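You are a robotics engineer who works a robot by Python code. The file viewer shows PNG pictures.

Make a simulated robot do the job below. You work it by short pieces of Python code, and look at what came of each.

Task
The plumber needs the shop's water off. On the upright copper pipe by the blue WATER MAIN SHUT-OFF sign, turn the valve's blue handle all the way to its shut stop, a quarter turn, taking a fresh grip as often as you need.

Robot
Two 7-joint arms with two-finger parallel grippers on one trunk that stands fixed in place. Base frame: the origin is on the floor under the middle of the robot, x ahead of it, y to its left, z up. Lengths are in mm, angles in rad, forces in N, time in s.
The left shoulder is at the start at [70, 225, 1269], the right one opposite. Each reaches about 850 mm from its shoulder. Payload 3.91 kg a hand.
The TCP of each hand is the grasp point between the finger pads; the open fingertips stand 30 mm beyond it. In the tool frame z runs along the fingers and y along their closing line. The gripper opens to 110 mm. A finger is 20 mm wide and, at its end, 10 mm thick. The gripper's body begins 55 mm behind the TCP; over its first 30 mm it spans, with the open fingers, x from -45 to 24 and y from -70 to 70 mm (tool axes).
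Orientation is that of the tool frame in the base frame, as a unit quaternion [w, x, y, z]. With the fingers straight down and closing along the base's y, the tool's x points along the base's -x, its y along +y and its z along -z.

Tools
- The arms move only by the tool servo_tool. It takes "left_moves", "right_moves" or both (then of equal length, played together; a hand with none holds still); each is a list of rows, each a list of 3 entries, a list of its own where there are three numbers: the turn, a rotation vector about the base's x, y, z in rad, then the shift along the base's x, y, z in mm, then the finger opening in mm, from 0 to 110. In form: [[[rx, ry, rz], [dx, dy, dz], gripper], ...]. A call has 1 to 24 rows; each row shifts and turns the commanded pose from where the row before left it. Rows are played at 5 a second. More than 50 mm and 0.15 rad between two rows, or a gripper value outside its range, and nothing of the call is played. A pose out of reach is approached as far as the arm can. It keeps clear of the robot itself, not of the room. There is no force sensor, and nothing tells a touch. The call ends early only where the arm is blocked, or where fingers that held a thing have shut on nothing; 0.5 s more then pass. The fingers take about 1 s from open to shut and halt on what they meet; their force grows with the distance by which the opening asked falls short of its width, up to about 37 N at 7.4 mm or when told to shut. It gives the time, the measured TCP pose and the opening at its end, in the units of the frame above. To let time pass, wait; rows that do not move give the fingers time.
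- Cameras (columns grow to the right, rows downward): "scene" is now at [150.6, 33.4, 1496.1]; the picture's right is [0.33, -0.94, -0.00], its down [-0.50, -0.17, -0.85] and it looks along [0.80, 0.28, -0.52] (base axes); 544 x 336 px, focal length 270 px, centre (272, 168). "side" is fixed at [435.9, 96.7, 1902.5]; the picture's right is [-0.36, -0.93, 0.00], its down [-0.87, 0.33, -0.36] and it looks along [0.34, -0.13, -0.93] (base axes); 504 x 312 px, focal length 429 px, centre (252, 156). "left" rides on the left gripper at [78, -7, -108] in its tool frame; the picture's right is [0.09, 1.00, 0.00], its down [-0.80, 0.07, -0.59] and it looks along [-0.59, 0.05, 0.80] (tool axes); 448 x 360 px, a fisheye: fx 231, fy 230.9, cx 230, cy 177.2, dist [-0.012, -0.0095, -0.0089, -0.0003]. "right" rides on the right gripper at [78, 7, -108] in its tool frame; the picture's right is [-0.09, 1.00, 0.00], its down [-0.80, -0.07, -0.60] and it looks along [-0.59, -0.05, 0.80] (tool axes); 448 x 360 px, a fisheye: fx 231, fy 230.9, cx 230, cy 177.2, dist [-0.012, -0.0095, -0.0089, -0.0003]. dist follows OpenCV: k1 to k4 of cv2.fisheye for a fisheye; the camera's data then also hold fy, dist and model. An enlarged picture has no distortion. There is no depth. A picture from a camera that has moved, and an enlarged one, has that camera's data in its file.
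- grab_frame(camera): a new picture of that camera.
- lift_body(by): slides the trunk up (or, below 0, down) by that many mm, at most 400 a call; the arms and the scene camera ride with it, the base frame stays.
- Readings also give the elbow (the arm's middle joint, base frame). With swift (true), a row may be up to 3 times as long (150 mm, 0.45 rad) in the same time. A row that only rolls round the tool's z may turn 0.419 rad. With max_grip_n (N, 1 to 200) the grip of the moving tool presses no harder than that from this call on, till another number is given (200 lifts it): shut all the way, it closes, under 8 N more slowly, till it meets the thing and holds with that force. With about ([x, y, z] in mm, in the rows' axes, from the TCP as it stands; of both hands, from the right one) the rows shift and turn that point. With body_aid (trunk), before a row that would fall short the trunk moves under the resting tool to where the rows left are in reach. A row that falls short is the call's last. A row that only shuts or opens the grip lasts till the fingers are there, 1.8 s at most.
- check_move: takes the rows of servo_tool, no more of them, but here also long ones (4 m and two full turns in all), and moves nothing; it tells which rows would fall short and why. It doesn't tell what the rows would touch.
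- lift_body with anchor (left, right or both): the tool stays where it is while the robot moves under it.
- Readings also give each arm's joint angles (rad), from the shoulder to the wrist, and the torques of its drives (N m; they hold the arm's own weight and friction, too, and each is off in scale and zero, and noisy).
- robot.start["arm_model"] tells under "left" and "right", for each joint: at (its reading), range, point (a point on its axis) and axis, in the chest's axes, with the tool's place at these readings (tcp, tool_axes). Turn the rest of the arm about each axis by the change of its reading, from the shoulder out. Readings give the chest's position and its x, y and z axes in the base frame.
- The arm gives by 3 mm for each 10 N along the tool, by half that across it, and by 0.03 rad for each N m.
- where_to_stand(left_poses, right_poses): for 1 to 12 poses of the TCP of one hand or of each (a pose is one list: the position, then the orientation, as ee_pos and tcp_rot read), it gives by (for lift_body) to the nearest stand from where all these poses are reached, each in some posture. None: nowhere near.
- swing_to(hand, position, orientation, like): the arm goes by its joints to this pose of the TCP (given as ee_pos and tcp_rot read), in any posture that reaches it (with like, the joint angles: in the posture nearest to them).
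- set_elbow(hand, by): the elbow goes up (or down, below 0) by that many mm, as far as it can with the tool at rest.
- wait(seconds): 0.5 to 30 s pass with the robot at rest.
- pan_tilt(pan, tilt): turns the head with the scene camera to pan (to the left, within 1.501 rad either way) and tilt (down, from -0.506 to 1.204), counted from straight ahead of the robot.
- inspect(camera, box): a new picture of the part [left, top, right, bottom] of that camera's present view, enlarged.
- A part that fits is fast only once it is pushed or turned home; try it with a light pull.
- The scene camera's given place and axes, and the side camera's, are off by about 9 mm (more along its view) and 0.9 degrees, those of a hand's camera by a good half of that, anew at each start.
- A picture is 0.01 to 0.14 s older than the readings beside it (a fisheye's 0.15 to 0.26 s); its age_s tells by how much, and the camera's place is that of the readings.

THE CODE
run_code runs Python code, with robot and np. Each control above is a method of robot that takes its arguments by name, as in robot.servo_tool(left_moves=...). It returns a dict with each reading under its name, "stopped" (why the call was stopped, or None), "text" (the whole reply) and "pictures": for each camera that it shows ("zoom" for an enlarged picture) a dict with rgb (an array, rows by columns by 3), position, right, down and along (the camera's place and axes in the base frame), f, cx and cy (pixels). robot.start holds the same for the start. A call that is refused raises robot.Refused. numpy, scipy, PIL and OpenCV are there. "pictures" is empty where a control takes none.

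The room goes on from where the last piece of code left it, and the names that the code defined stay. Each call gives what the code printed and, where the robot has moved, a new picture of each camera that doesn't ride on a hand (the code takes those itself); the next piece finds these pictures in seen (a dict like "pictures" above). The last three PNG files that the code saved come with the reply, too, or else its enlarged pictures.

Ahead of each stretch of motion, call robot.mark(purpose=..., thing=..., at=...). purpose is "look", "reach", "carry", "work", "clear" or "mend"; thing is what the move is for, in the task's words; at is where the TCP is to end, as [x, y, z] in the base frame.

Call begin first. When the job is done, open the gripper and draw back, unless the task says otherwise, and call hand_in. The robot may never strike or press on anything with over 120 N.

Request:
begin()

```text
The code runs in /workdir/runs/start0.
clock: 0.0
left_ee_pos: [459.5, 224.1, 1316.8]
left_tcp_rot: [0.0, 0.0, 1.0, 0.0]
left_width: 110.0
left_joint angles: [2.848, 0.354, -2.529, 1.571, -1.463, 1.114, 2.238]
left_joint torques: [11.7, -2.12, 3.08, -6.54, -0.01, 0.07, -0.01]
left_elbow: [167.7, 314.1, 1538.0]
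right_ee_pos: [477.8, -183.3, 1313.5]
right_tcp_rot: [-0.001, -0.001, 1.0, 0.0]
right_width: 110.0
right_joint angles: [2.758, 0.288, -2.436, 1.494, -1.463, 1.107, 2.307]
right_joint torques: [20.33, 0.3, 2.9, -6.33, 0.17, -0.17, 0.25]
right_elbow: [192.6, -295.0, 1531.9]
trunk travel left (down, up): [-764.0, 176.0]
chest position: [4.6, 0.4, 1269.1]
chest axes: [[1.0, 0.0004, -0.0037], [-0.0004, 1.0, -0.0002], [0.0037, 0.0002, 1.0]]
head pan, tilt: [0.335, 0.548]
at 0 s; pictures: scene, side
```

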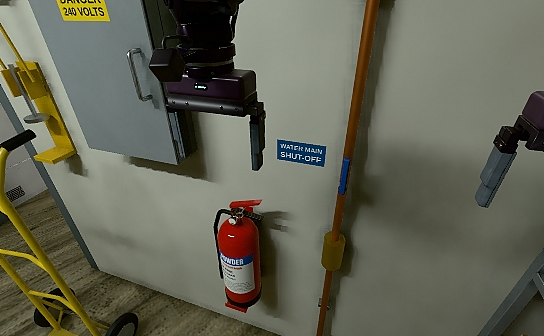

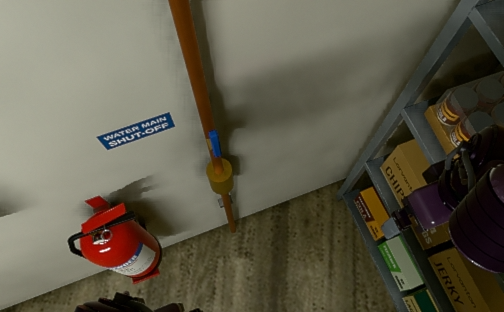

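```python
import pprint
print({k:v for k,v in robot.start.items() if k not in ('pictures','text')})
for k,p in robot.start['pictures'].items():
    print(k,{a:b for a,b in p.items() if a!='rgb'})
z1=robot.inspect(camera='scene',box=[300,145,390,215])
z2=robot.inspect(camera='side',box=[175,115,259,185])
for z in (z1,z2):
    print(z['text']); p=z['pictures']['zoom']; print(p['rgb'].shape,{a:b for a,b in p.items() if a!='rgb'})
```

```text
{'stopped': None, 'clock': 0.0, 'left_ee_pos': [459.5, 224.1, 1316.8], 'left_tcp_rot': [0.0, 0.0, 1.0, 0.0], 'left_width': 110.0, 'left_joint angles': [2.848, 0.354, -2.529, 1.571, -1.463, 1.114, 2.238], 'left_joint torques': [11.7, -2.12, 3.08, -6.54, -0.01, 0.07, -0.01], 'left_elbow': [167.7, 314.1, 1538.0], 'right_ee_pos': [477.8, -183.3, 1313.5], 'right_tcp_rot': [-0.001, -0.001, 1.0, 0.0], 'right_width': 110.0, 'right_joint angles': [2.758, 0.288, -2.436, 1.494, -1.463, 1.107, 2.307], 'right_joint torques': [20.33, 0.3, 2.9, -6.33, 0.17, -0.17, 0.25], 'right_elbow': [192.6, -295.0, 1531.9], 'trunk travel left (down, up)': [-764.0, 176.0], 'chest position': [4.6, 0.4, 1269.1], 'chest axes': [[1.0, 0.0004, -0.0037], [-0.0004, 1.0, -0.0002], [0.0037, 0.0002, 1.0]], 'head pan, tilt': [0.335, 0.548], 'arm_model': {'left': {'at': [2.84908, 0.35465, -2.52863, 1.57149, -1.46293, 1.11265, 2.23838], 'range': [[-1.15192, 2.96706], [-0.40143, 2.56563], [-2.56563, 2.56563], [0.03491, 2.51327], [-1.46608, 1.46608], [-2.00713, 2.00713], [-3.00197, 3.00197]], 'point': [[65.4, 154.8, 0.5], [65.4, 224.8, 0.5], [89.4, 256.0, 81.4], [162.3, 318.1, 269.3], [407.3, 171.2, 275.3], [449.2, 224.1, 242.5], [449.5, 224.1, 187.5]], 'axis': [[0.0, -1.0, -0.0002], [-0.9586, -0.0001, 0.2848], [-0.2671, -0.3471, -0.899], [0.4706, 0.7671, -0.436], [-0.2677, -0.3467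, -0.899], [-0.7852, 0.6192, -0.0051], [-0.0069, -0.0006, 1.0]], 'slides': [False, False, False, False, False, False, False], 'tcp': [450.5, 224.2, 52.5], 'tool_axes': [[-1.0, 0.0003, -0.0069], [0.0003, 1.0, 0.0006], [0.0069, 0.0006, -1.0]]}, 'right': {'at': [2.75779, 0.2878, -2.43735, 1.49383, -1.46241, 1.10724, 2.3082], 'range': [[-1.15192, 2.96706], [-0.40143, 2.56563], [-2.56563, 2.56563], [0.03491, 2.51327], [-1.46608, 1.46608], [-2.00713, 2.00713], [-3.00197, 3.00197]], 'point': [[65.4, -155.2, 0.4], [65.4, -225.2, 0.4], [97.4, -250.8, 80.5], [187.6, -298.0, 265.3], [421.8, -134.5, 270.9], [467.1, -184.1, 237.6], [467.5, -184.1, 182.6]], 'axis': [[0.0, -1.0, -0.0002], [0.9286, 0.0001, -0.371], [0.3558, -0.2841, 0.8904], [-0.521, 0.7307, 0.4413], [0.2951, -0.3309, 0.8963], [0.7399, 0.6727, 0.0048], [0.0064, 0.0001, -1.0]], 'slides': [False, False, False, False, False, False, False], 'tcp': [468.3, -184.1, 47.6], 'tool_axes': [[-1.0, -0.0006, -0.0064], [-0.0006, 1.0, 0.0001], [0.0064, 0.0001, -1.0]]}}}
scene {'position': array([ 150.6,   33.4, 1496.1]), 'right': array([ 0.3284, -0.9445, -0.001 ]), 'down': array([-0.4959, -0.1715, -0.8513]), 'along': array([ 0.8039,  0.2801, -0.5247]), 'f': 269.7, 'cx': 272.0, 'cy': 168.0, 'age_s': 0.034}
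right {'position': array([ 400.8, -177.7, 1421.1]), 'right': array([ 0.0863,  0.9963, -0.0011]), 'down': array([ 0.8021, -0.0688,  0.5932]), 'along': array([ 0.591 , -0.052 , -0.8051]), 'f': 231.0, 'cx': 230.0, 'cy': 177.2, 'fy': 230.9, 'dist': array([-0.012 , -0.0095, -0.0089, -0.0003]), 'model': 'fisheye', 'age_s': 0.214}
left {'position': array([ 383.2,  219.3, 1425.8]), 'right': array([-8.700e-02,  9.962e-01, -8.000e-04]), 'down': array([0.8018, 0.0704, 0.5934]), 'along': array([ 0.5911,  0.051 , -0.8049]), 'f': 231.0, 'cx': 230.0, 'cy': 177.2, 'fy': 230.9, 'dist': array([-0.012 , -0.0095, -0.0089, -0.0003]), 'model': 'fisheye', 'age_s': 0.209}
side {'position': array([ 435.9,   96.7, 1902.5]), 'right': array([-0.3556, -0.9346,  0.    ]), 'down': array([-0.8705,  0.3312, -0.364 ]), 'along': array([ 0.3402, -0.1294, -0.9314]), 'f': 428.6, 'cx': 252.0, 'cy': 156.0, 'age_s': 0.084}
4.80 times; it has an f, cx and cy of its own
(336, 544, 3) {'position': array([ 150.6,   33.4, 1496.1]), 'right': array([ 0.3284, -0.9445, -0.001 ]), 'down': array([-0.4959, -0.1715, -0.8513]), 'along': array([ 0.8039,  0.2801, -0.5247]), 'f': 1294.6, 'cx': -78.4, 'cy': 110.4, 'age_s': 0.034}
4.46 times; it has an f, cx and cy of its own
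(312, 504, 3) {'position': array([ 435.9,   96.7, 1902.5]), 'right': array([-0.3556, -0.9346,  0.    ]), 'down': array([-0.8705,  0.3312, -0.364 ]), 'along': array([ 0.3402, -0.1294, -0.9314]), 'f': 1910.4, 'cx': 408.0, 'cy': 182.7, 'age_s': 0.084}
at 0 s; pictures: 002_zoom.png, 003_zoom.png
```

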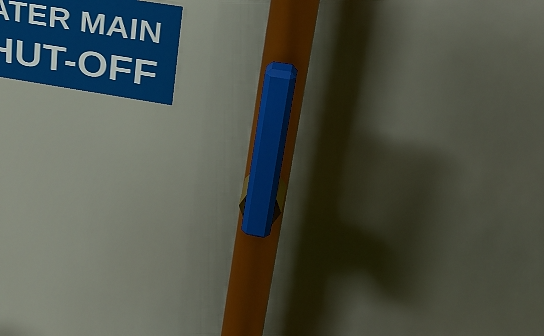

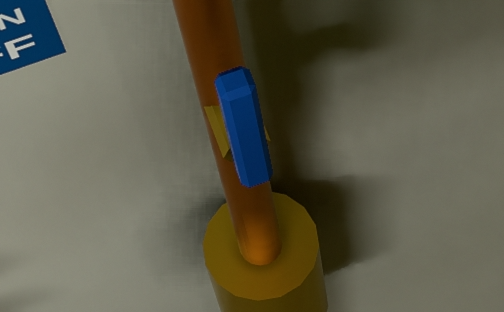

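```python
from PIL import Image
import cv2
def ray(p,u,v):
    if p.get('model')=='fisheye':
        K=np.array([[p['f'],0,p['cx']],[0,p['fy'],p['cy']],[0,0,1.]])
        x,y=cv2.fisheye.undistortPoints(np.array([[[u,v]]],float),K,np.array(p['dist'],float))[0,0]
    else:
        x=(u-p['cx'])/p['f']; y=(v-p['cy'])/p['f']
    d=np.array(p['along'])+x*np.array(p['right'])+y*np.array(p['down'])
    return np.array(p['position'],float), d/np.linalg.norm(d)
def tri(rays):
    A=np.zeros((3,3));b=np.zeros(3)
    for o,d in rays:
        M=np.eye(3)-np.outer(d,d);A+=M;b+=M@o
    X=np.linalg.solve(A,b)
    return X,[round(float(np.linalg.norm(np.cross(X-o,d))),1) for o,d in rays]
def proj(p,X):
    r=np.array(X,float)-p['position']
    c=np.array([r@p['right'],r@p['down'],r@p['along']])
    if p.get('model')=='fisheye':
        K=np.array([[p['f'],0,p['cx']],[0,p['fy'],p['cy']],[0,0,1.]])
        return cv2.fisheye.distortPoints(np.array([[c[:2]/c[2]]]),K,np.array(p['dist'],float))[0,0]
    return np.array([p['cx']+p['f']*c[0]/c[2],p['cy']+p['f']*c[1]/c[2]])
Z1=z1['pictures']['zoom'];Z2=z2['pictures']['zoom']
print('top',tri([ray(Z1,282,68),ray(Z2,233,77)]))
print('bot',tri([ray(Z1,255,236),ray(Z2,257,186)]))
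print('sign corner',tri([ray(Z1,173,104),ray(Z2,66,52)]))
S=robot.start['pictures']
for k in ('left','right'):
    Image.fromarray(S[k]['rgb']).resize((896,720),Image.LANCZOS).save(k+'.png')
Image.fromarray(S['scene']['rgb']).resize((1088,672),Image.LANCZOS).save('scene.png')
```

```text
top (array([ 782.41455903,   47.36641735, 1151.83293193]), [1.8, 1.8])
bot (array([ 772.60932397,   47.30194802, 1046.58469239]), [1.1, 1.1])
sign corner (array([ 860.55591439,  111.82236517, 1071.42617763]), [1.2, 1.2])
at 0 s; pictures: left.png, right.png, scene.png
```

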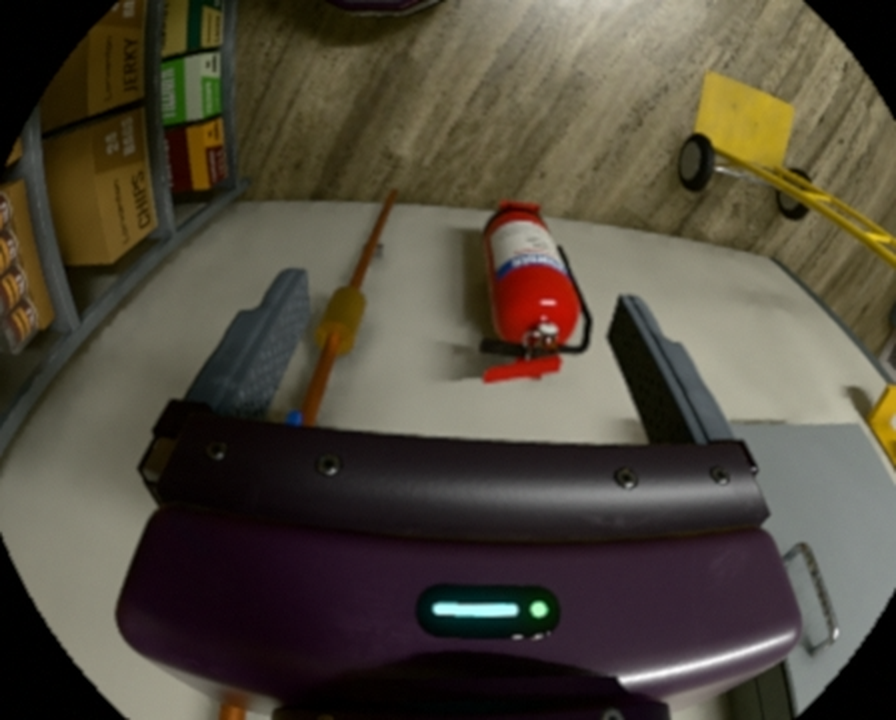

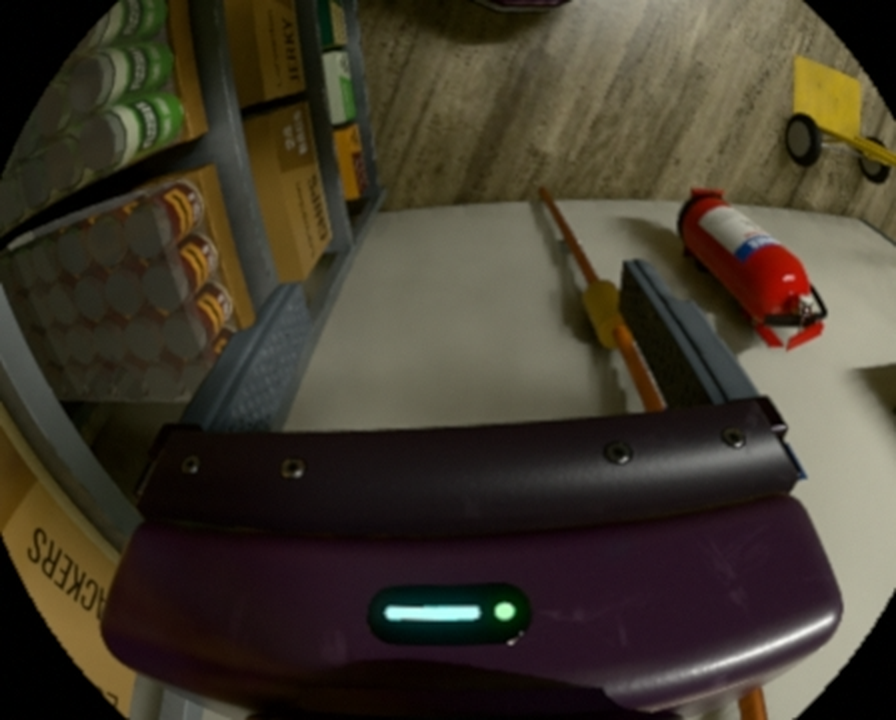

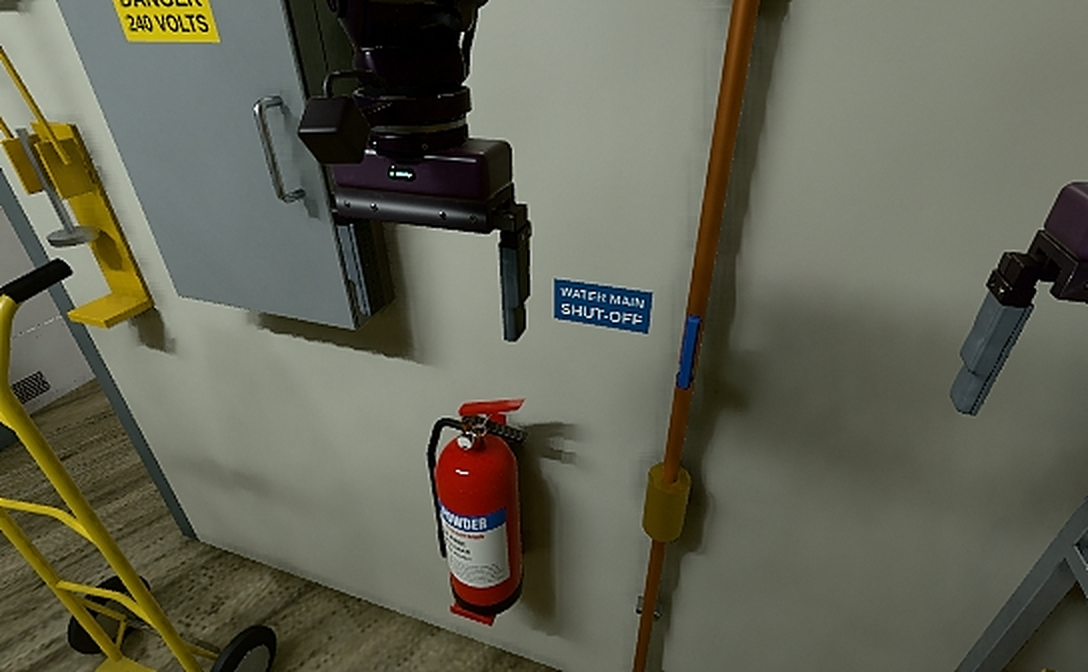

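```python
def zoom(cam,box,name=None,scale=2):
    p=robot.inspect(camera=cam,box=box)['pictures']['zoom']
    if name:
        im=Image.fromarray(p['rgb']); im.resize((im.width*scale,im.height*scale),Image.LANCZOS).save(name+'.png')
    return p
def onz(r,z=0):
    o,d=r; return o+d*(z-o[2])/d[2]
for cam,pts in (('scene',[(100,270),(275,333)]),('side',[(0,311),(340,181),(160,249)]),('left',[(125,100),(385,128),(225,102.5)]),('right',[(192,106),(425,108),(300,99.5)])):
    print(cam,[onz(ray(S[cam],*q)).round() for q in pts])
A=zoom('scene',[268,130,358,200],'a')
B=zoom('side',[85,95,235,185],'b')
C=zoom('side',[190,125,240,165],'c')
```

```text
scene [array([ 870., 1479.,    0.]), array([872., 269.,   0.])]
side [array([ 856., 1063.,    0.]), array([ 868., -506.,    0.]), array([865., 366.,   0.])]
left [array([ 845., -456.,    0.]), array([ 845., 1482.,   -0.]), array([843., 226.,  -0.])]
right [array([ 854., -465.,    0.]), array([ 864., 1425.,    0.]), array([858., 238.,   0.])]
at 0 s; pictures: a.png, b.png, c.png
```

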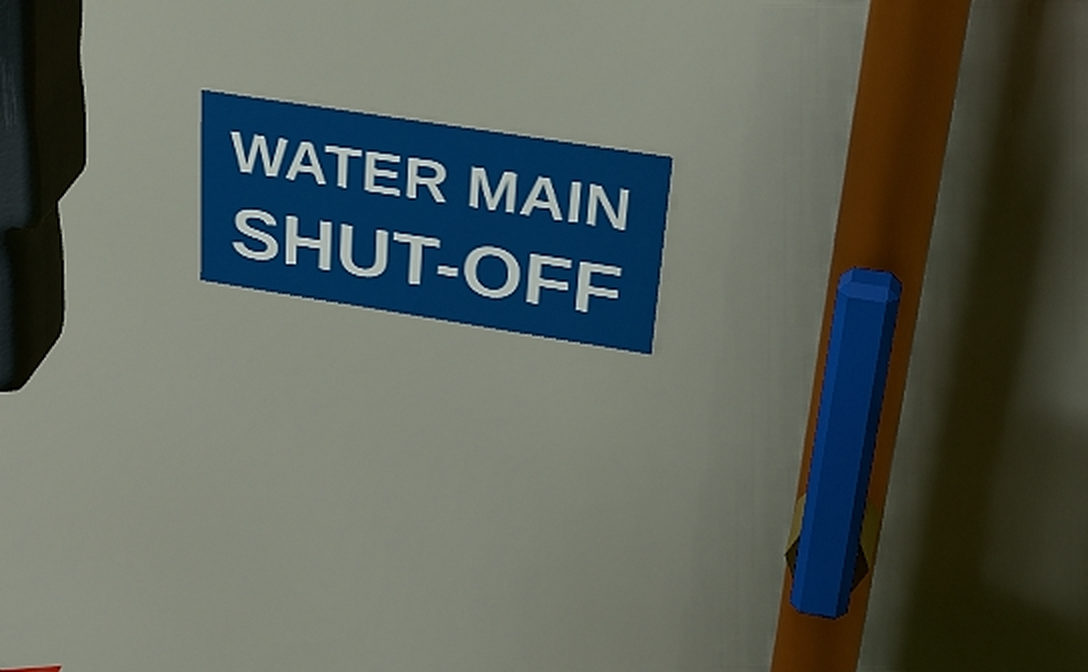

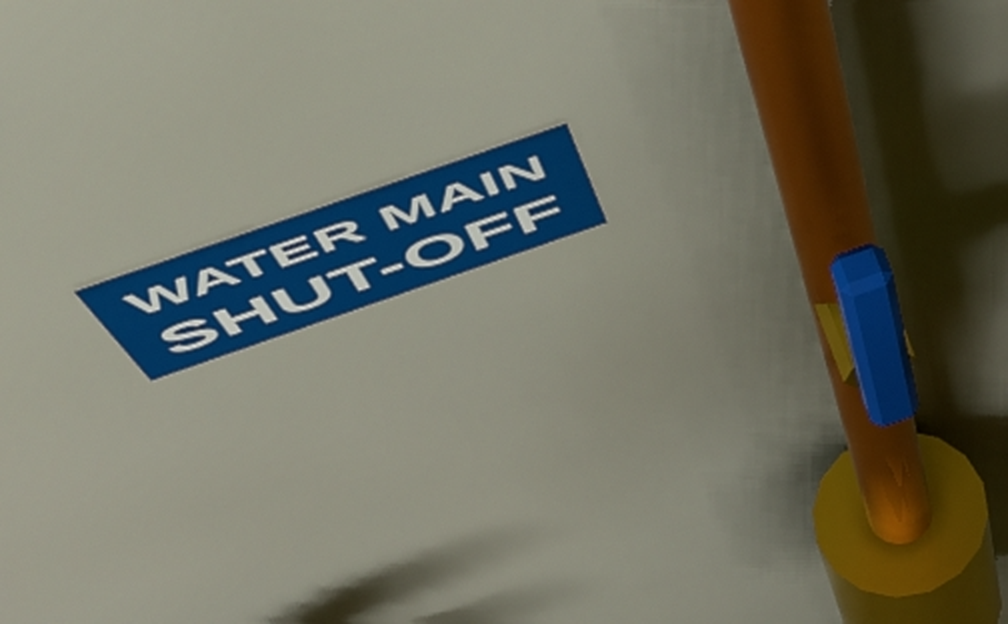

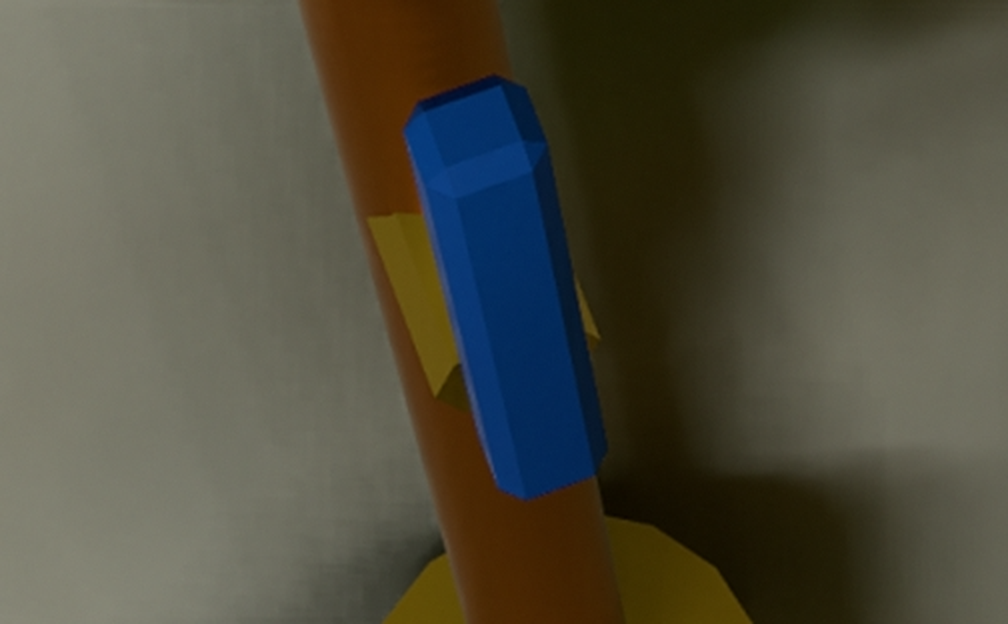

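```python
def r2(p,u,v): return ray(p,u/2,v/2)
for n,a,c in [('front TL',(849,300),(457,197)),('front TR',(886,302),(533,174)),('front BL',(803,616),(526,499)),('front BR',(836,619),(594,476)),('top FL',(852,282),(445,168)),('top FR',(890,285),(524,141)),('top BL',(853,269),(424,112)),('stem left front',(785,556),(436,398)),('stem right front',(868,569),(600,337))]:
    X,e=tri([r2(A,*a),r2(C,*c)]);print(n,X.round(1),e)
for n,a,c in [('TL',(202,90),(75,291)),('TR',(672,157),(567,124)),('BR',(651,353),(606,221)),('BL',(201,279),(152,380))]:
    X,e=tri([r2(A,*a),r2(B,*c)]);print(n,X.round(1),e)
D=zoom('scene',[330,178,358,200],'d')
```

```text
front TL [ 773.2   52.1 1149.8] [1.7, 1.7]
front TR [ 772.    42.5 1151.7] [1.8, 1.8]
front BL [ 774.2   51.  1044.5] [1.3, 1.3]
front BR [ 773.3   41.6 1046.4] [1.6, 1.6]
top FL [ 775.6   52.3 1154. ] [1.5, 1.5]
top FR [ 775.    42.4 1155.3] [1.7, 1.7]
top BL [ 783.8   52.5 1153.5] [1.8, 1.8]
stem left front [ 788.8   58.7 1053.9] [1.8, 1.8]
stem right front [ 789.    35.  1054.7] [2.0, 2.0]
TL [ 859.3  261.3 1139.6] [1.5, 1.5]
TR [ 860.3  112.6 1140.2] [1.6, 1.6]
BR [ 861.6  112.2 1070.3] [1.5, 1.5]
BL [ 859.2  260.7 1070.8] [1.7, 1.7]
at 0 s; pictures: d.png
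```

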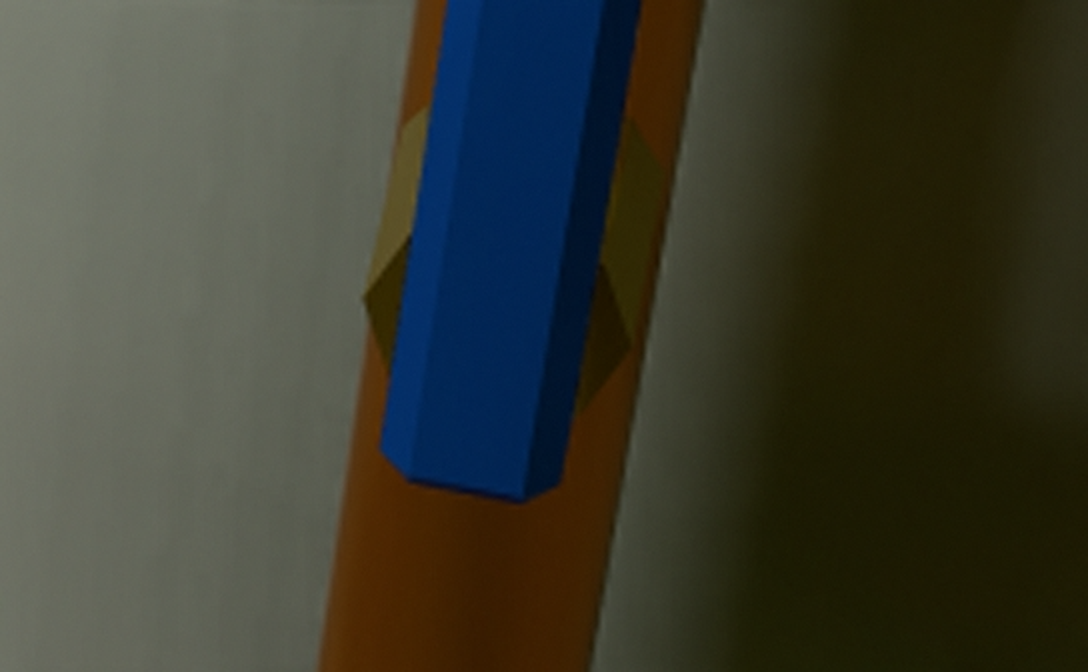

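```python
from scipy.spatial.transform import Rotation as R
def q2R(q): return R.from_quat([q[1],q[2],q[3],q[0]])
def R2q(r): q=r.as_quat(); return [float(q[3]),float(q[0]),float(q[1]),float(q[2])]
st=robot.start
piv=np.array([770,47,1054.]); rad=75
Rg=R.from_rotvec([0,-np.pi/2,0])*q2R([0,0,1,0])
print(Rg.as_matrix().round(2),R2q(Rg))
for hand in ('left','right'):
  for sgn in (1,-1):
    p0=np.array(st[hand+'_ee_pos']);R0=q2R(st[hand+'_tcp_rot'])
    pre=piv+[-80,0,rad]
    rows=[]
    n=8
    for i in range(n): rows.append([((Rg*R0.inv()).as_rotvec()/n).tolist(),((pre-p0)/n).tolist(),60])
    rows.append([[0,0,0],[80,0,0],60])
    prev=piv+[0,0,rad]
    for i in range(1,9):
        a=sgn*i*1.65/8
        p=piv+R.from_rotvec([a,0,0]).apply([0,0,rad])
        rows.append([[sgn*1.65/8,0,0],(p-prev).tolist(),60]);prev=p
    r=robot.check_move(**{hand+'_moves':rows})
    print(hand,sgn,r['text'])
# pipe
for nm,(p,pts) in {'scene':(A,[(868,0),(971,0),(771,671),(857,671)]),'side':(B,[(728,0),(828,0),(864,510),(929,500)])}.items():
    print(nm,[ (lambda o,d:(o+d*(825-o[0])/d[0]).round(1))(*r2(p,*q)) for q in pts])
print(tri([ray(S['scene'],335.5,238),r2(B,899,512)]))
```

```text
[[-0.  0.  1.]
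 [ 0.  1.  0.]
 [-1.  0. -0.]] [0.7071067811865475, 0.0, 0.7071067811865476, 0.0]
left 1 every row is in reach
left -1 every row is in reach
right 1 every row is in reach
right -1 right hand would fall short: row 17 (row 17: the arm would meet the robot's body; short by 7.0 mm and 0.105 rad; the last pose is in reach with the trunk moved by -50.0 mm; with body_aid the robot looks for a place from which the rows are in reach)
scene [array([ 825. ,   63.1, 1213. ]), array([ 825. ,   36.8, 1216.7]), array([825. ,  60.8, 984. ]), array([825. ,  35.1, 990.7])]
side [array([ 825. ,   59.2, 1239.7]), array([ 825. ,   33.2, 1223.5]), array([825. ,  56.9, 838.4]), array([825. ,  30.9, 824.2])]
(array([822.04741307,  44.60540005, 830.67094097]), [0.6, 0.6])
at 0 s; pictures: scene, side
```

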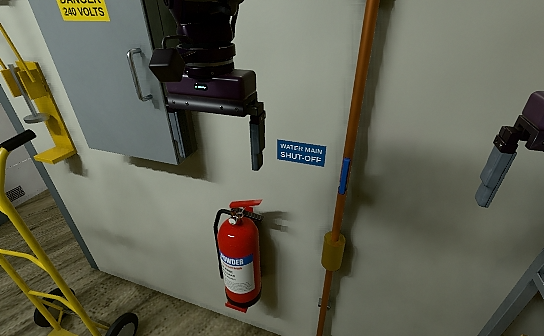

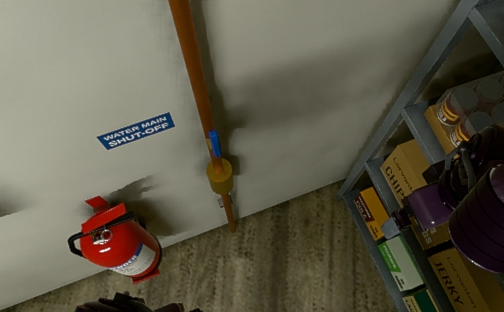

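```python
def ease(n,k=2):
    w=np.ones(n)
    for i in range(k):
        w[i]=min(w[i],(i+1)/(k+1)); w[-1-i]=min(w[-1-i],(i+1)/(k+1))
    return w/w.sum()
def show(r):
    for k in ('stopped','clock','left_ee_pos','left_tcp_rot','left_width','left_joint angles','left_joint torques','left_elbow','chest position'):
        print(k,r.get(k))
p0=np.array(st['left_ee_pos']);R0=q2R(st['left_tcp_rot'])
pre=np.array([705,47,1129.])
w=ease(13);cw=np.cumsum(w)
rv=(Rg*R0.inv()).as_rotvec()
rows=[[(rv*a).tolist(),((pre-p0)*a).tolist(),float(110-60*c)] for a,c in zip(w,cw)]
print(robot.check_move(left_moves=rows)['text'])
robot.mark(purpose='reach',thing="the valve's blue handle",at=pre.tolist())
r=robot.servo_tool(left_moves=rows);show(r)
L1=robot.grab_frame(camera='left')['pictures']['left']
Image.fromarray(L1['rgb']).resize((896,720),Image.LANCZOS).save('l.png')
for X in ([773,47,1150.7],[773,46.5,1045.5],[789,47,1054]): print(proj(L1,X)*2)
```

```text
every row is in reach
stopped None
clock 4.1
left_ee_pos [704.2, 48.0, 1130.6]
left_tcp_rot [0.708, -0.003, 0.707, 0.0]
left_width 48.9
left_joint angles [1.897, 0.258, -2.33, 1.587, -0.166, -1.178, 2.457]
left_joint torques [19.33, 0.52, 6.41, -3.15, 0.8, -0.77, -0.03]
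left_elbow [353.2, 288.7, 1349.4]
chest position [5.8, -2.0, 1269.1]
[455.99850379 294.71120419]
[480.34456353  46.36251774]
[477.7637573   67.40894788]
at 4 s; pictures: scene, side, l.png
```

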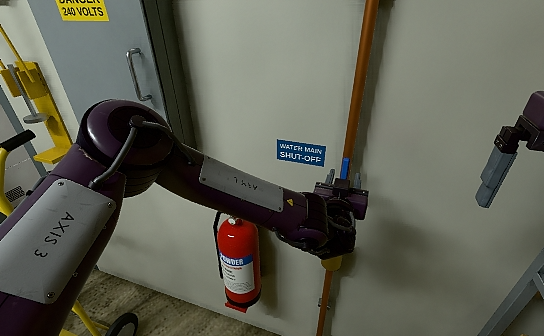

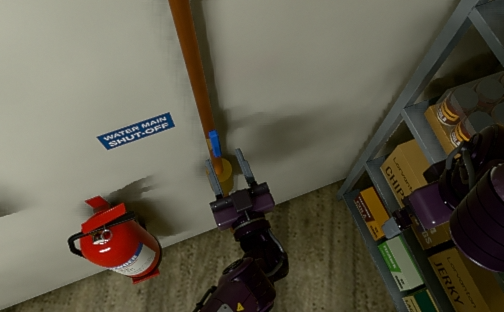

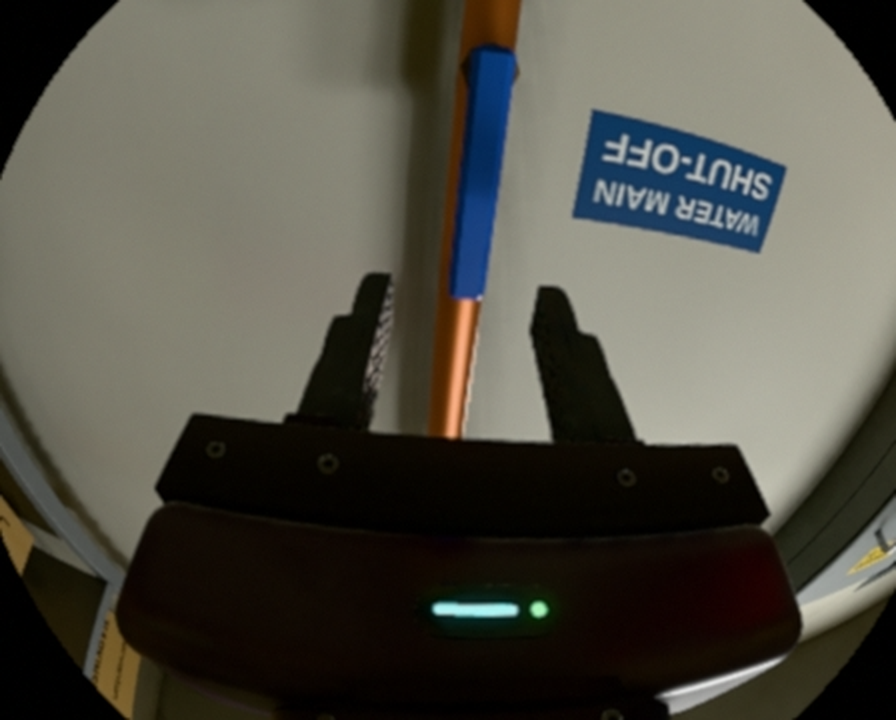

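```python
r1=r
E=zoom('left',[170,10,300,170],'e')
F=zoom('side',[180,120,270,200],'f')
G=zoom('scene',[315,148,375,198],'g')
T=np.array(r['left_ee_pos']);Rt=q2R(r['left_tcp_rot']);wd=r['left_width']
for nm,p in (('E',E),('F',F),('G',G)):
    print(nm,p['rgb'].shape,p['f'])
    for s in (1,-1):
        for x in (-7,7):
            print(' tip',s,x,(proj(p,T+Rt.apply([x,s*wd/2,30]))*2).round())
    for X in ([773,47,1150.7],[773,46.5,1045.5],[789,47,1054]): print(' h',(proj(p,X)*2).round())
```

```text
E (448, 448, 3) 491.9
 tip 1 -7 [568. 856.]
 tip 1 7 [584. 781.]
 tip -1 -7 [273. 834.]
 tip -1 7 [273. 757.]
 h [409. 799.]
 h [470. 142.]
 h [462. 215.]
F (312, 504, 3) 1671.6
 tip 1 -7 [373. 325.]
 tip 1 7 [378. 345.]
 tip -1 -7 [561. 258.]
 tip -1 7 [563. 279.]
 h [416. 133.]
 h [449. 288.]
 h [426. 226.]
G (336, 544, 3) 1812.5
 tip 1 -7 [398. 318.]
 tip 1 7 [390. 381.]
 tip -1 -7 [672. 364.]
 tip -1 7 [660. 428.]
 h [573. 178.]
 h [501. 624.]
 h [513. 546.]
at 4 s; pictures: e.png, f.png, g.png
```

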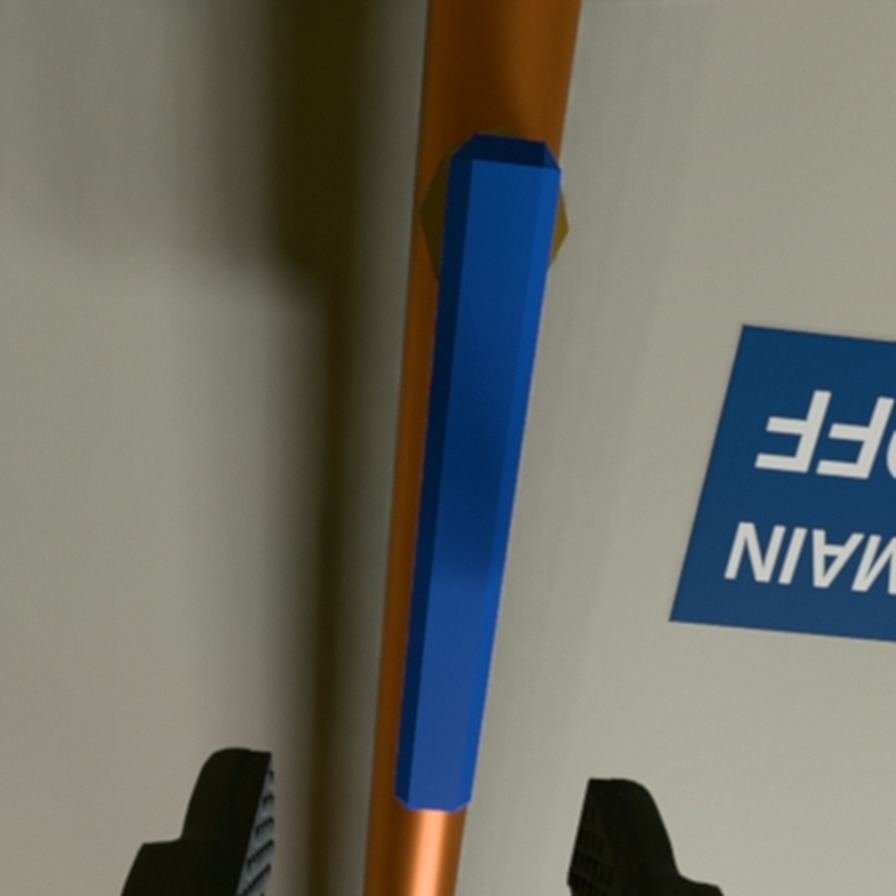

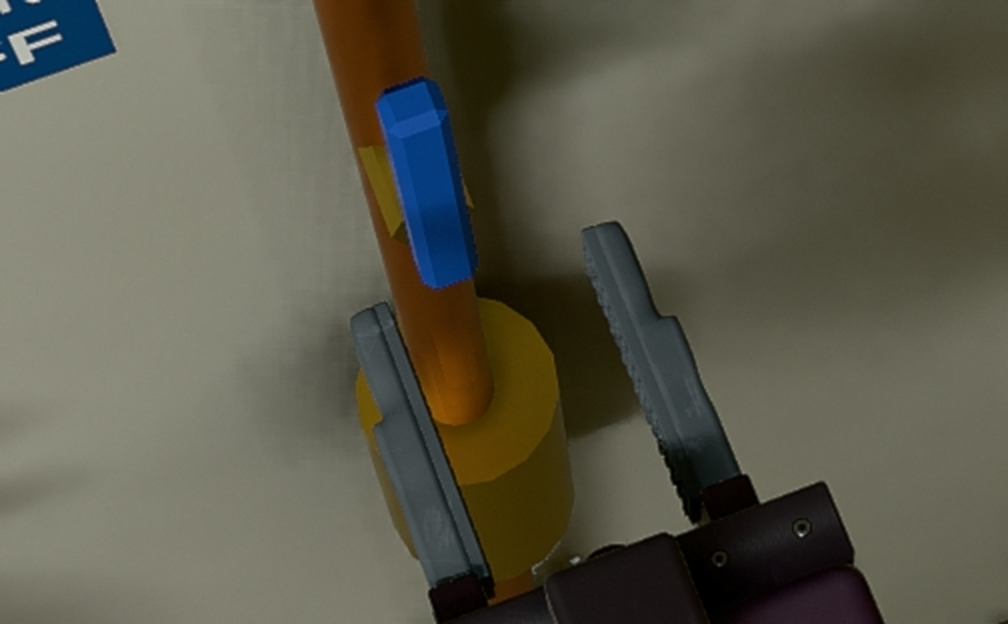

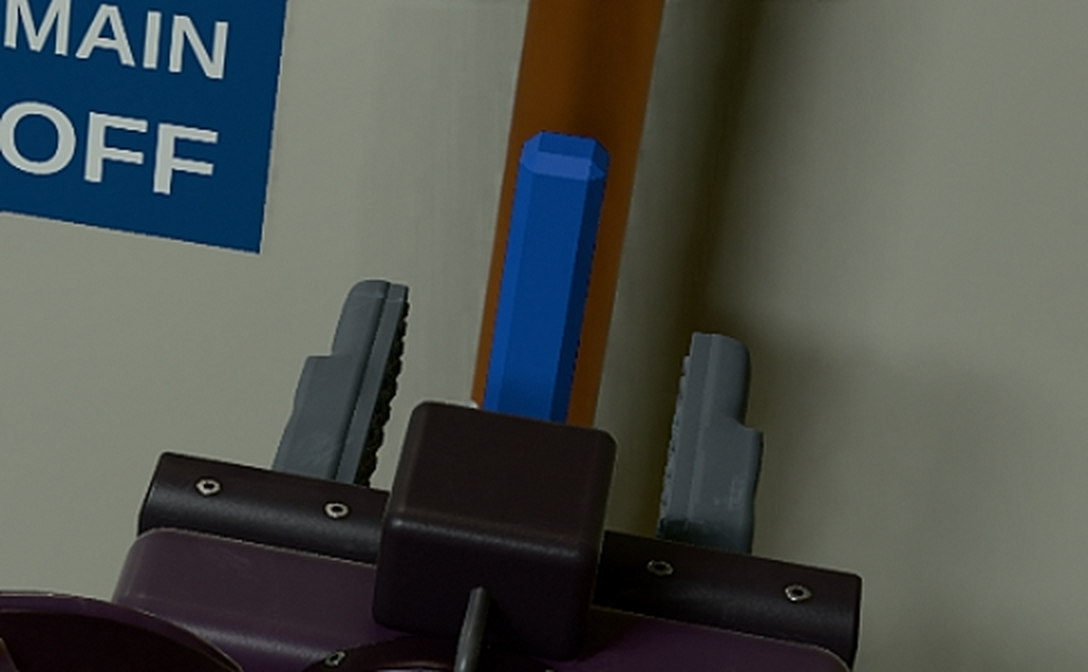

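```python
a,_=tri([r2(F,385,302),r2(G,408,286)]);b,_=tri([r2(F,583,230),r2(G,694,333)])
print(a,b,(a+b)/2,'model',T+Rt.apply([-10,0,30]))
off=T+Rt.apply([-10,0,30])-(a+b)/2;print('off',off)
h=tri([r2(F,415,133),r2(G,559,176)]);print(h,h[0]+off)
# hand camera
def onx(r,x): o,d=r; return o+d*(x-o[0])/d[0]
for x in (768,771,774):
    print(x,'top',onx(r2(E,433,805),x).round(1),'bot',onx(r2(E,508,163),x).round(1),'stem',onx(r2(E,420,213),x+16).round(1),onx(r2(E,569,228),x+16).round(1))
print(tri([r2(E,433,805),r2(F,415,133),r2(G,559,176)]))
print('sign',[onx(r2(L1,*q),857).round(1) for q in [(593,109),(786,167),(760,252),(572,217)]])
print('tips in E',[ (Rt.inv().apply(onx(r2(E,*q),T[0]+30)-T)).round(1) for q in [(271,753),(590,779)]])
```

```text
[ 736.07121983   69.96909561 1143.7687464 ] [ 736.76390402   18.84730576 1143.77433918] [ 736.41756192   44.40820068 1143.77154279] model [ 734.1854763    48.16966963 1140.64203284]
off [-2.23208563  3.76146895 -3.12950995]
(array([ 772.82239772,   48.3830823 , 1150.99939651]), [1.2, 1.2]) [ 770.59031209   52.14455124 1147.86988656]
768 top [ 768.    51.6 1148.9] bot [ 768.    51.9 1047.4] stem [ 784.    40.3 1054.2] [ 784.    63.6 1054. ]
771 top [ 771.    51.9 1150.6] bot [ 771.    52.1 1047.3] stem [ 787.    40.4 1054.3] [ 787.   64. 1054.]
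774 top [ 774.    52.1 1152.3] bot [ 774.    52.3 1047.2] stem [ 790.    40.4 1054.3] [ 790.    64.4 1054.1]
(array([ 772.40900289,   49.57909703, 1151.36684573]), [2.4, 2.4, 0.3])
sign [array([ 857. ,  115.8, 1068.7]), array([ 857. ,  260.9, 1069.6]), array([ 857. ,  261.2, 1135.7]), array([ 857. ,  115.2, 1136.4])]
tips in E [array([  7.7, -24.7,  29.9]), array([ 7.4, 25.3, 30.1])]
at 4 s; pictures: none, as the robot has not moved
```

```python
robot.mark(purpose='reach',thing="the valve's blue handle",at=[768,52,1128])
rows=[[[0,0,0],[12,1.8,-1],48],[[0,0,0],[20,1.7,-1],44],[[0,0,0],[19,0.8,0],40],[[0,0,0],[9,0,0],40],[[0,0,0],[3.5,0,0],40]]
r=robot.servo_tool(left_moves=rows);show(r);rfree=r
E2=zoom('left',[150,10,310,220],'e')
F2=zoom('side',[175,110,265,190],'f')
```

```text
stopped None
clock 5.5
left_ee_pos [768.7, 51.7, 1128.9]
left_tcp_rot [0.707, -0.002, 0.707, 0.001]
left_width 40.0
left_joint angles [1.777, 0.229, -2.285, 1.311, -0.017, -1.011, 2.278]
left_joint torques [21.35, 0.06, 6.1, -3.43, 1.26, -0.63, 0.02]
left_elbow [362.4, 279.1, 1317.1]
chest position [6.2, -1.6, 1269.2]
at 6 s; pictures: scene, side, e.png, f.png
```

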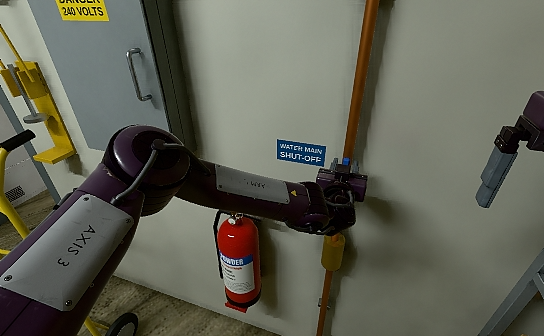

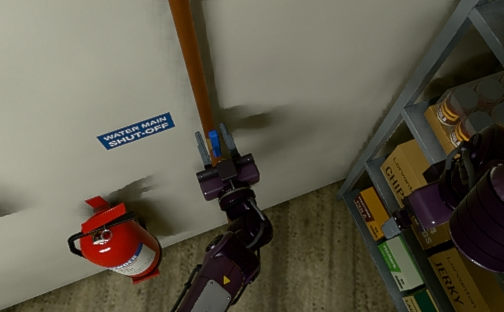

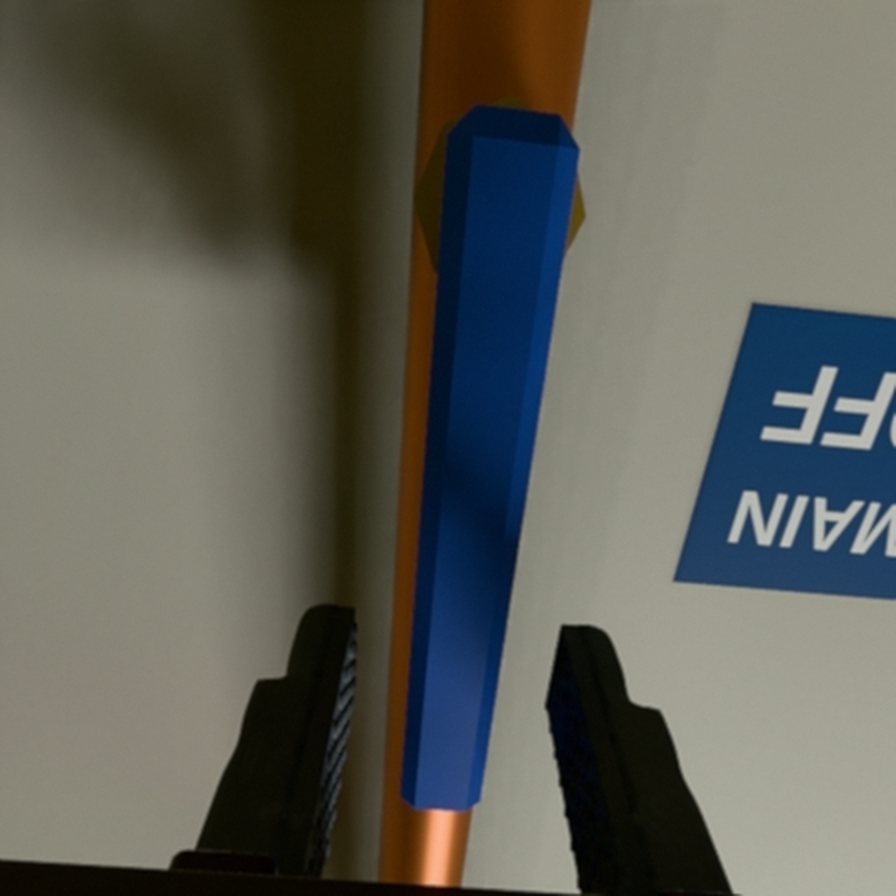

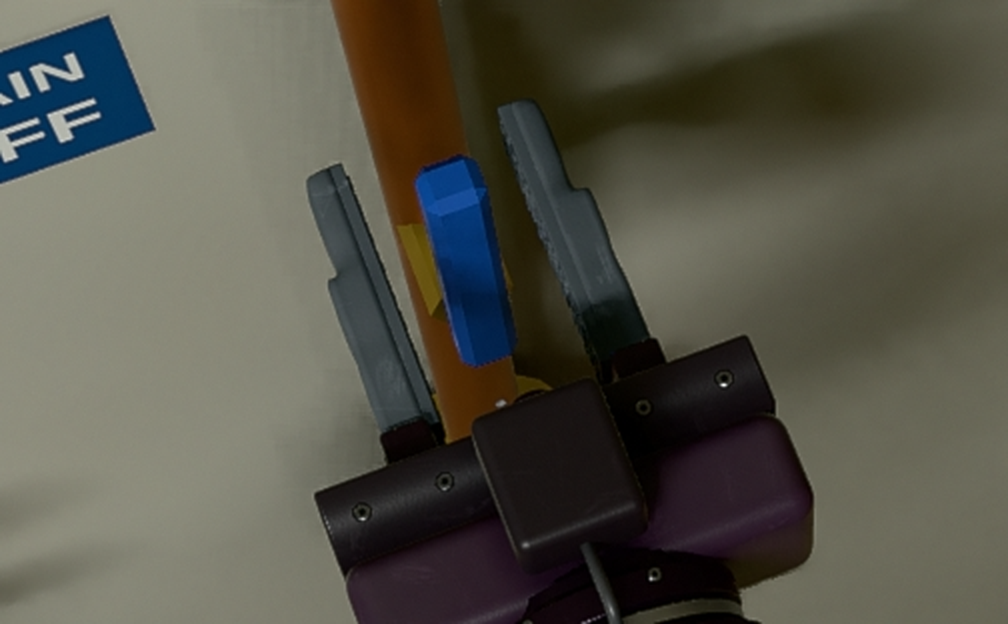

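```python
print('stem',tri([r2(E,420,213),r2(E2,415,198)]),tri([r2(E,569,228),r2(E2,586,215)]))
print(onx(r2(E2,415,198),787),onx(r2(E2,586,215),787))
print('top',tri([r2(E,433,805),r2(E2,441,806)]))
r=robot.servo_tool(left_moves=[[[0,0,0],[0,0,0],0]]);show(r);rgrip=r
PIV=np.array([768.7,52,1053.])
def ang(r):
    p=np.array(r['left_ee_pos'])-PIV
    return dict(pos=np.degrees(np.arctan2(-p[1],p[2])).round(1),rad=np.hypot(p[1],p[2]).round(1),rot=np.degrees((q2R(r['left_tcp_rot'])*Rg.inv()).as_rotvec()).round(1))
def at(a): return (PIV+R.from_rotvec([a,0,0]).apply([0,0,75.8])).tolist()
if 10<r['left_width']<20:
    robot.mark(purpose='work',thing="the valve's blue handle",at=at(np.pi/2))
    r=robot.servo_tool(left_moves=[[[0.04,0,0],[0,0,0],0],[[0.05,0,0],[0,0,0],0]],about=(PIV-np.array(r['left_ee_pos'])).tolist());show(r);print(ang(r))
    E3=zoom('left',[150,10,310,220],'e')
    F3=zoom('side',[175,110,265,190],'f')
```

```text
stem (array([ 824.67925601,   40.55785054, 1054.72773269]), [0.1, 0.1]) (array([ 773.86118672,   62.53852675, 1053.61446803]), [0.4, 0.4])
[ 787.           41.65713479 1053.82703502] [ 787.           64.76378069 1053.61862956]
top (array([ 784.91692927,   53.47929042, 1158.45621316]), [0.6, 0.6])
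stopped None
clock 6.6
left_ee_pos [766.4, 50.0, 1127.0]
left_tcp_rot [0.707, -0.001, 0.708, -0.001]
left_width 16.0
left_joint angles [1.777, 0.227, -2.283, 1.311, -0.016, -1.007, 2.279]
left_joint torques [20.36, 1.44, 5.76, -4.75, 0.7, -1.2, -0.01]
left_elbow [362.4, 279.1, 1317.1]
chest position [6.1, -0.9, 1268.6]
stopped None
clock 7.3
left_ee_pos [767.9, 43.6, 1127.5]
left_tcp_rot [0.706, 0.029, 0.707, 0.028]
left_width 15.9
left_joint angles [1.784, 0.202, -2.292, 1.3, -0.047, -1.009, 2.232]
left_joint torques [21.12, 1.17, 5.8, -3.87, 0.5, -1.05, -0.35]
left_elbow [362.4, 271.3, 1319.4]
chest position [6.4, -1.0, 1268.6]
{'pos': np.float64(6.4), 'rad': np.float64(75.0), 'rot': array([ 4.6,  0.1, -0.1])}
at 7 s; pictures: scene, side, e.png, f.png
```

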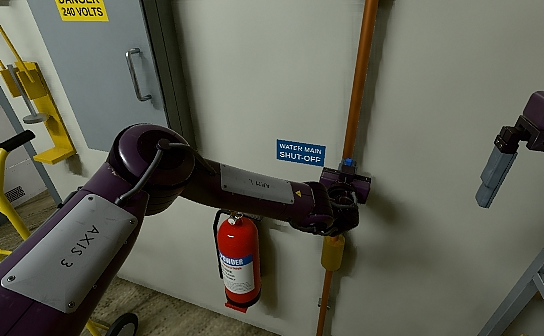

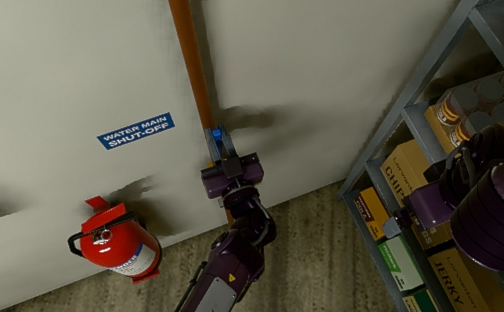

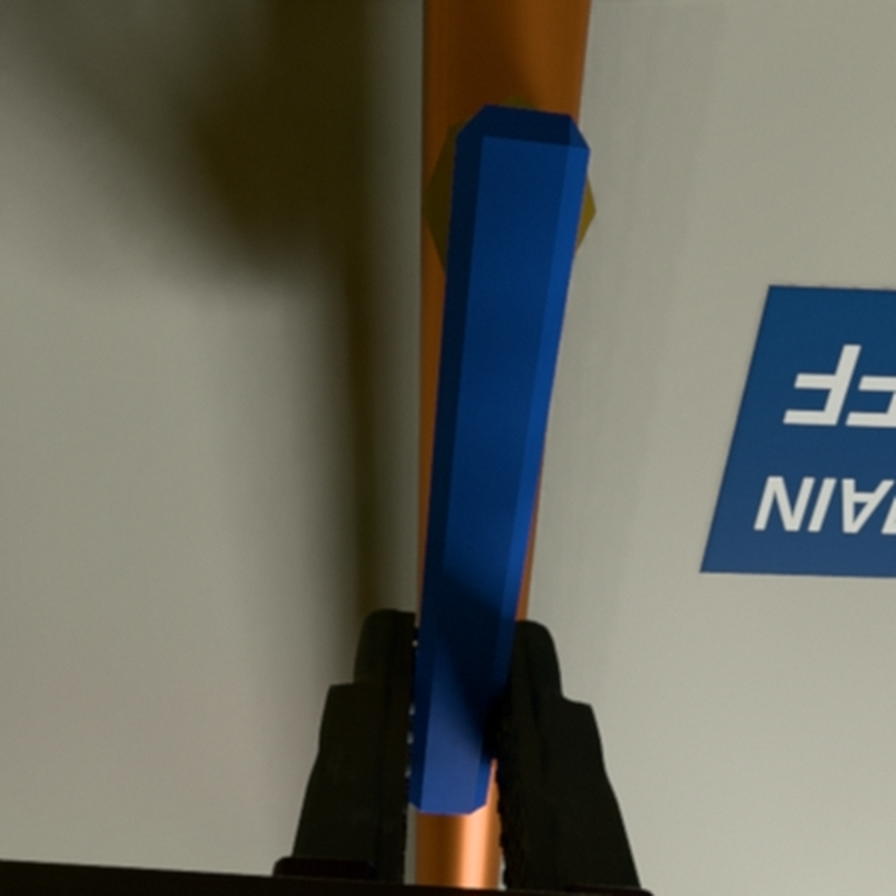

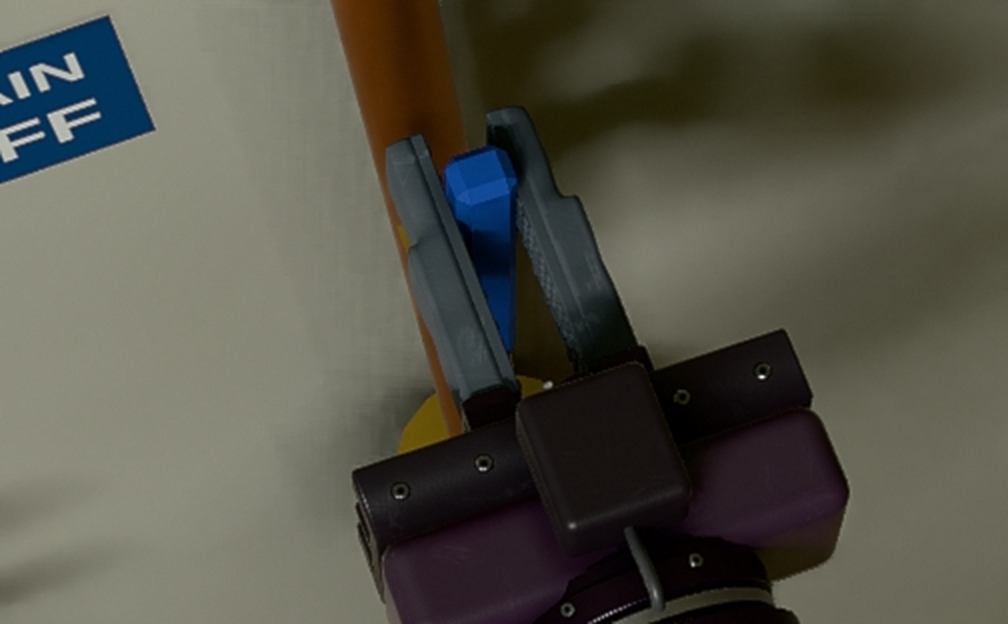

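```python
ab=q2R(r['left_tcp_rot']).apply([74.8,1.0,0]);print(ab)
rows=[[[float(1.42*a),0,0],[0,0,0],0] for a in ease(14,1)]
r=robot.servo_tool(left_moves=rows,about=ab.tolist());show(r);print(ang(r));r85=r
E4=zoom('left',[150,10,310,220],'e')
F4=zoom('side',[190,110,290,190],'f')
G4=zoom('scene',[320,160,410,220],'g')
```

```text
[ -0.0999678    7.02183357 -74.47633087]
stopped None
clock 10.6
left_ee_pos [767.8, -27.1, 1056.2]
left_tcp_rot [0.517, 0.486, 0.516, 0.48]
left_width 15.9
left_joint angles [1.62, -0.084, -2.375, 1.004, -0.173, -1.016, 1.025]
left_joint torques [22.41, 4.3, 2.72, -5.99, -0.39, -2.23, -0.4]
left_elbow [368.3, 185.2, 1271.4]
chest position [7.1, -3.8, 1270.6]
{'pos': np.float64(87.7), 'rad': np.float64(79.2), 'rot': array([86.2, -0.1, -0.5])}
at 11 s; pictures: scene, side, e.png, f.png, g.png
```

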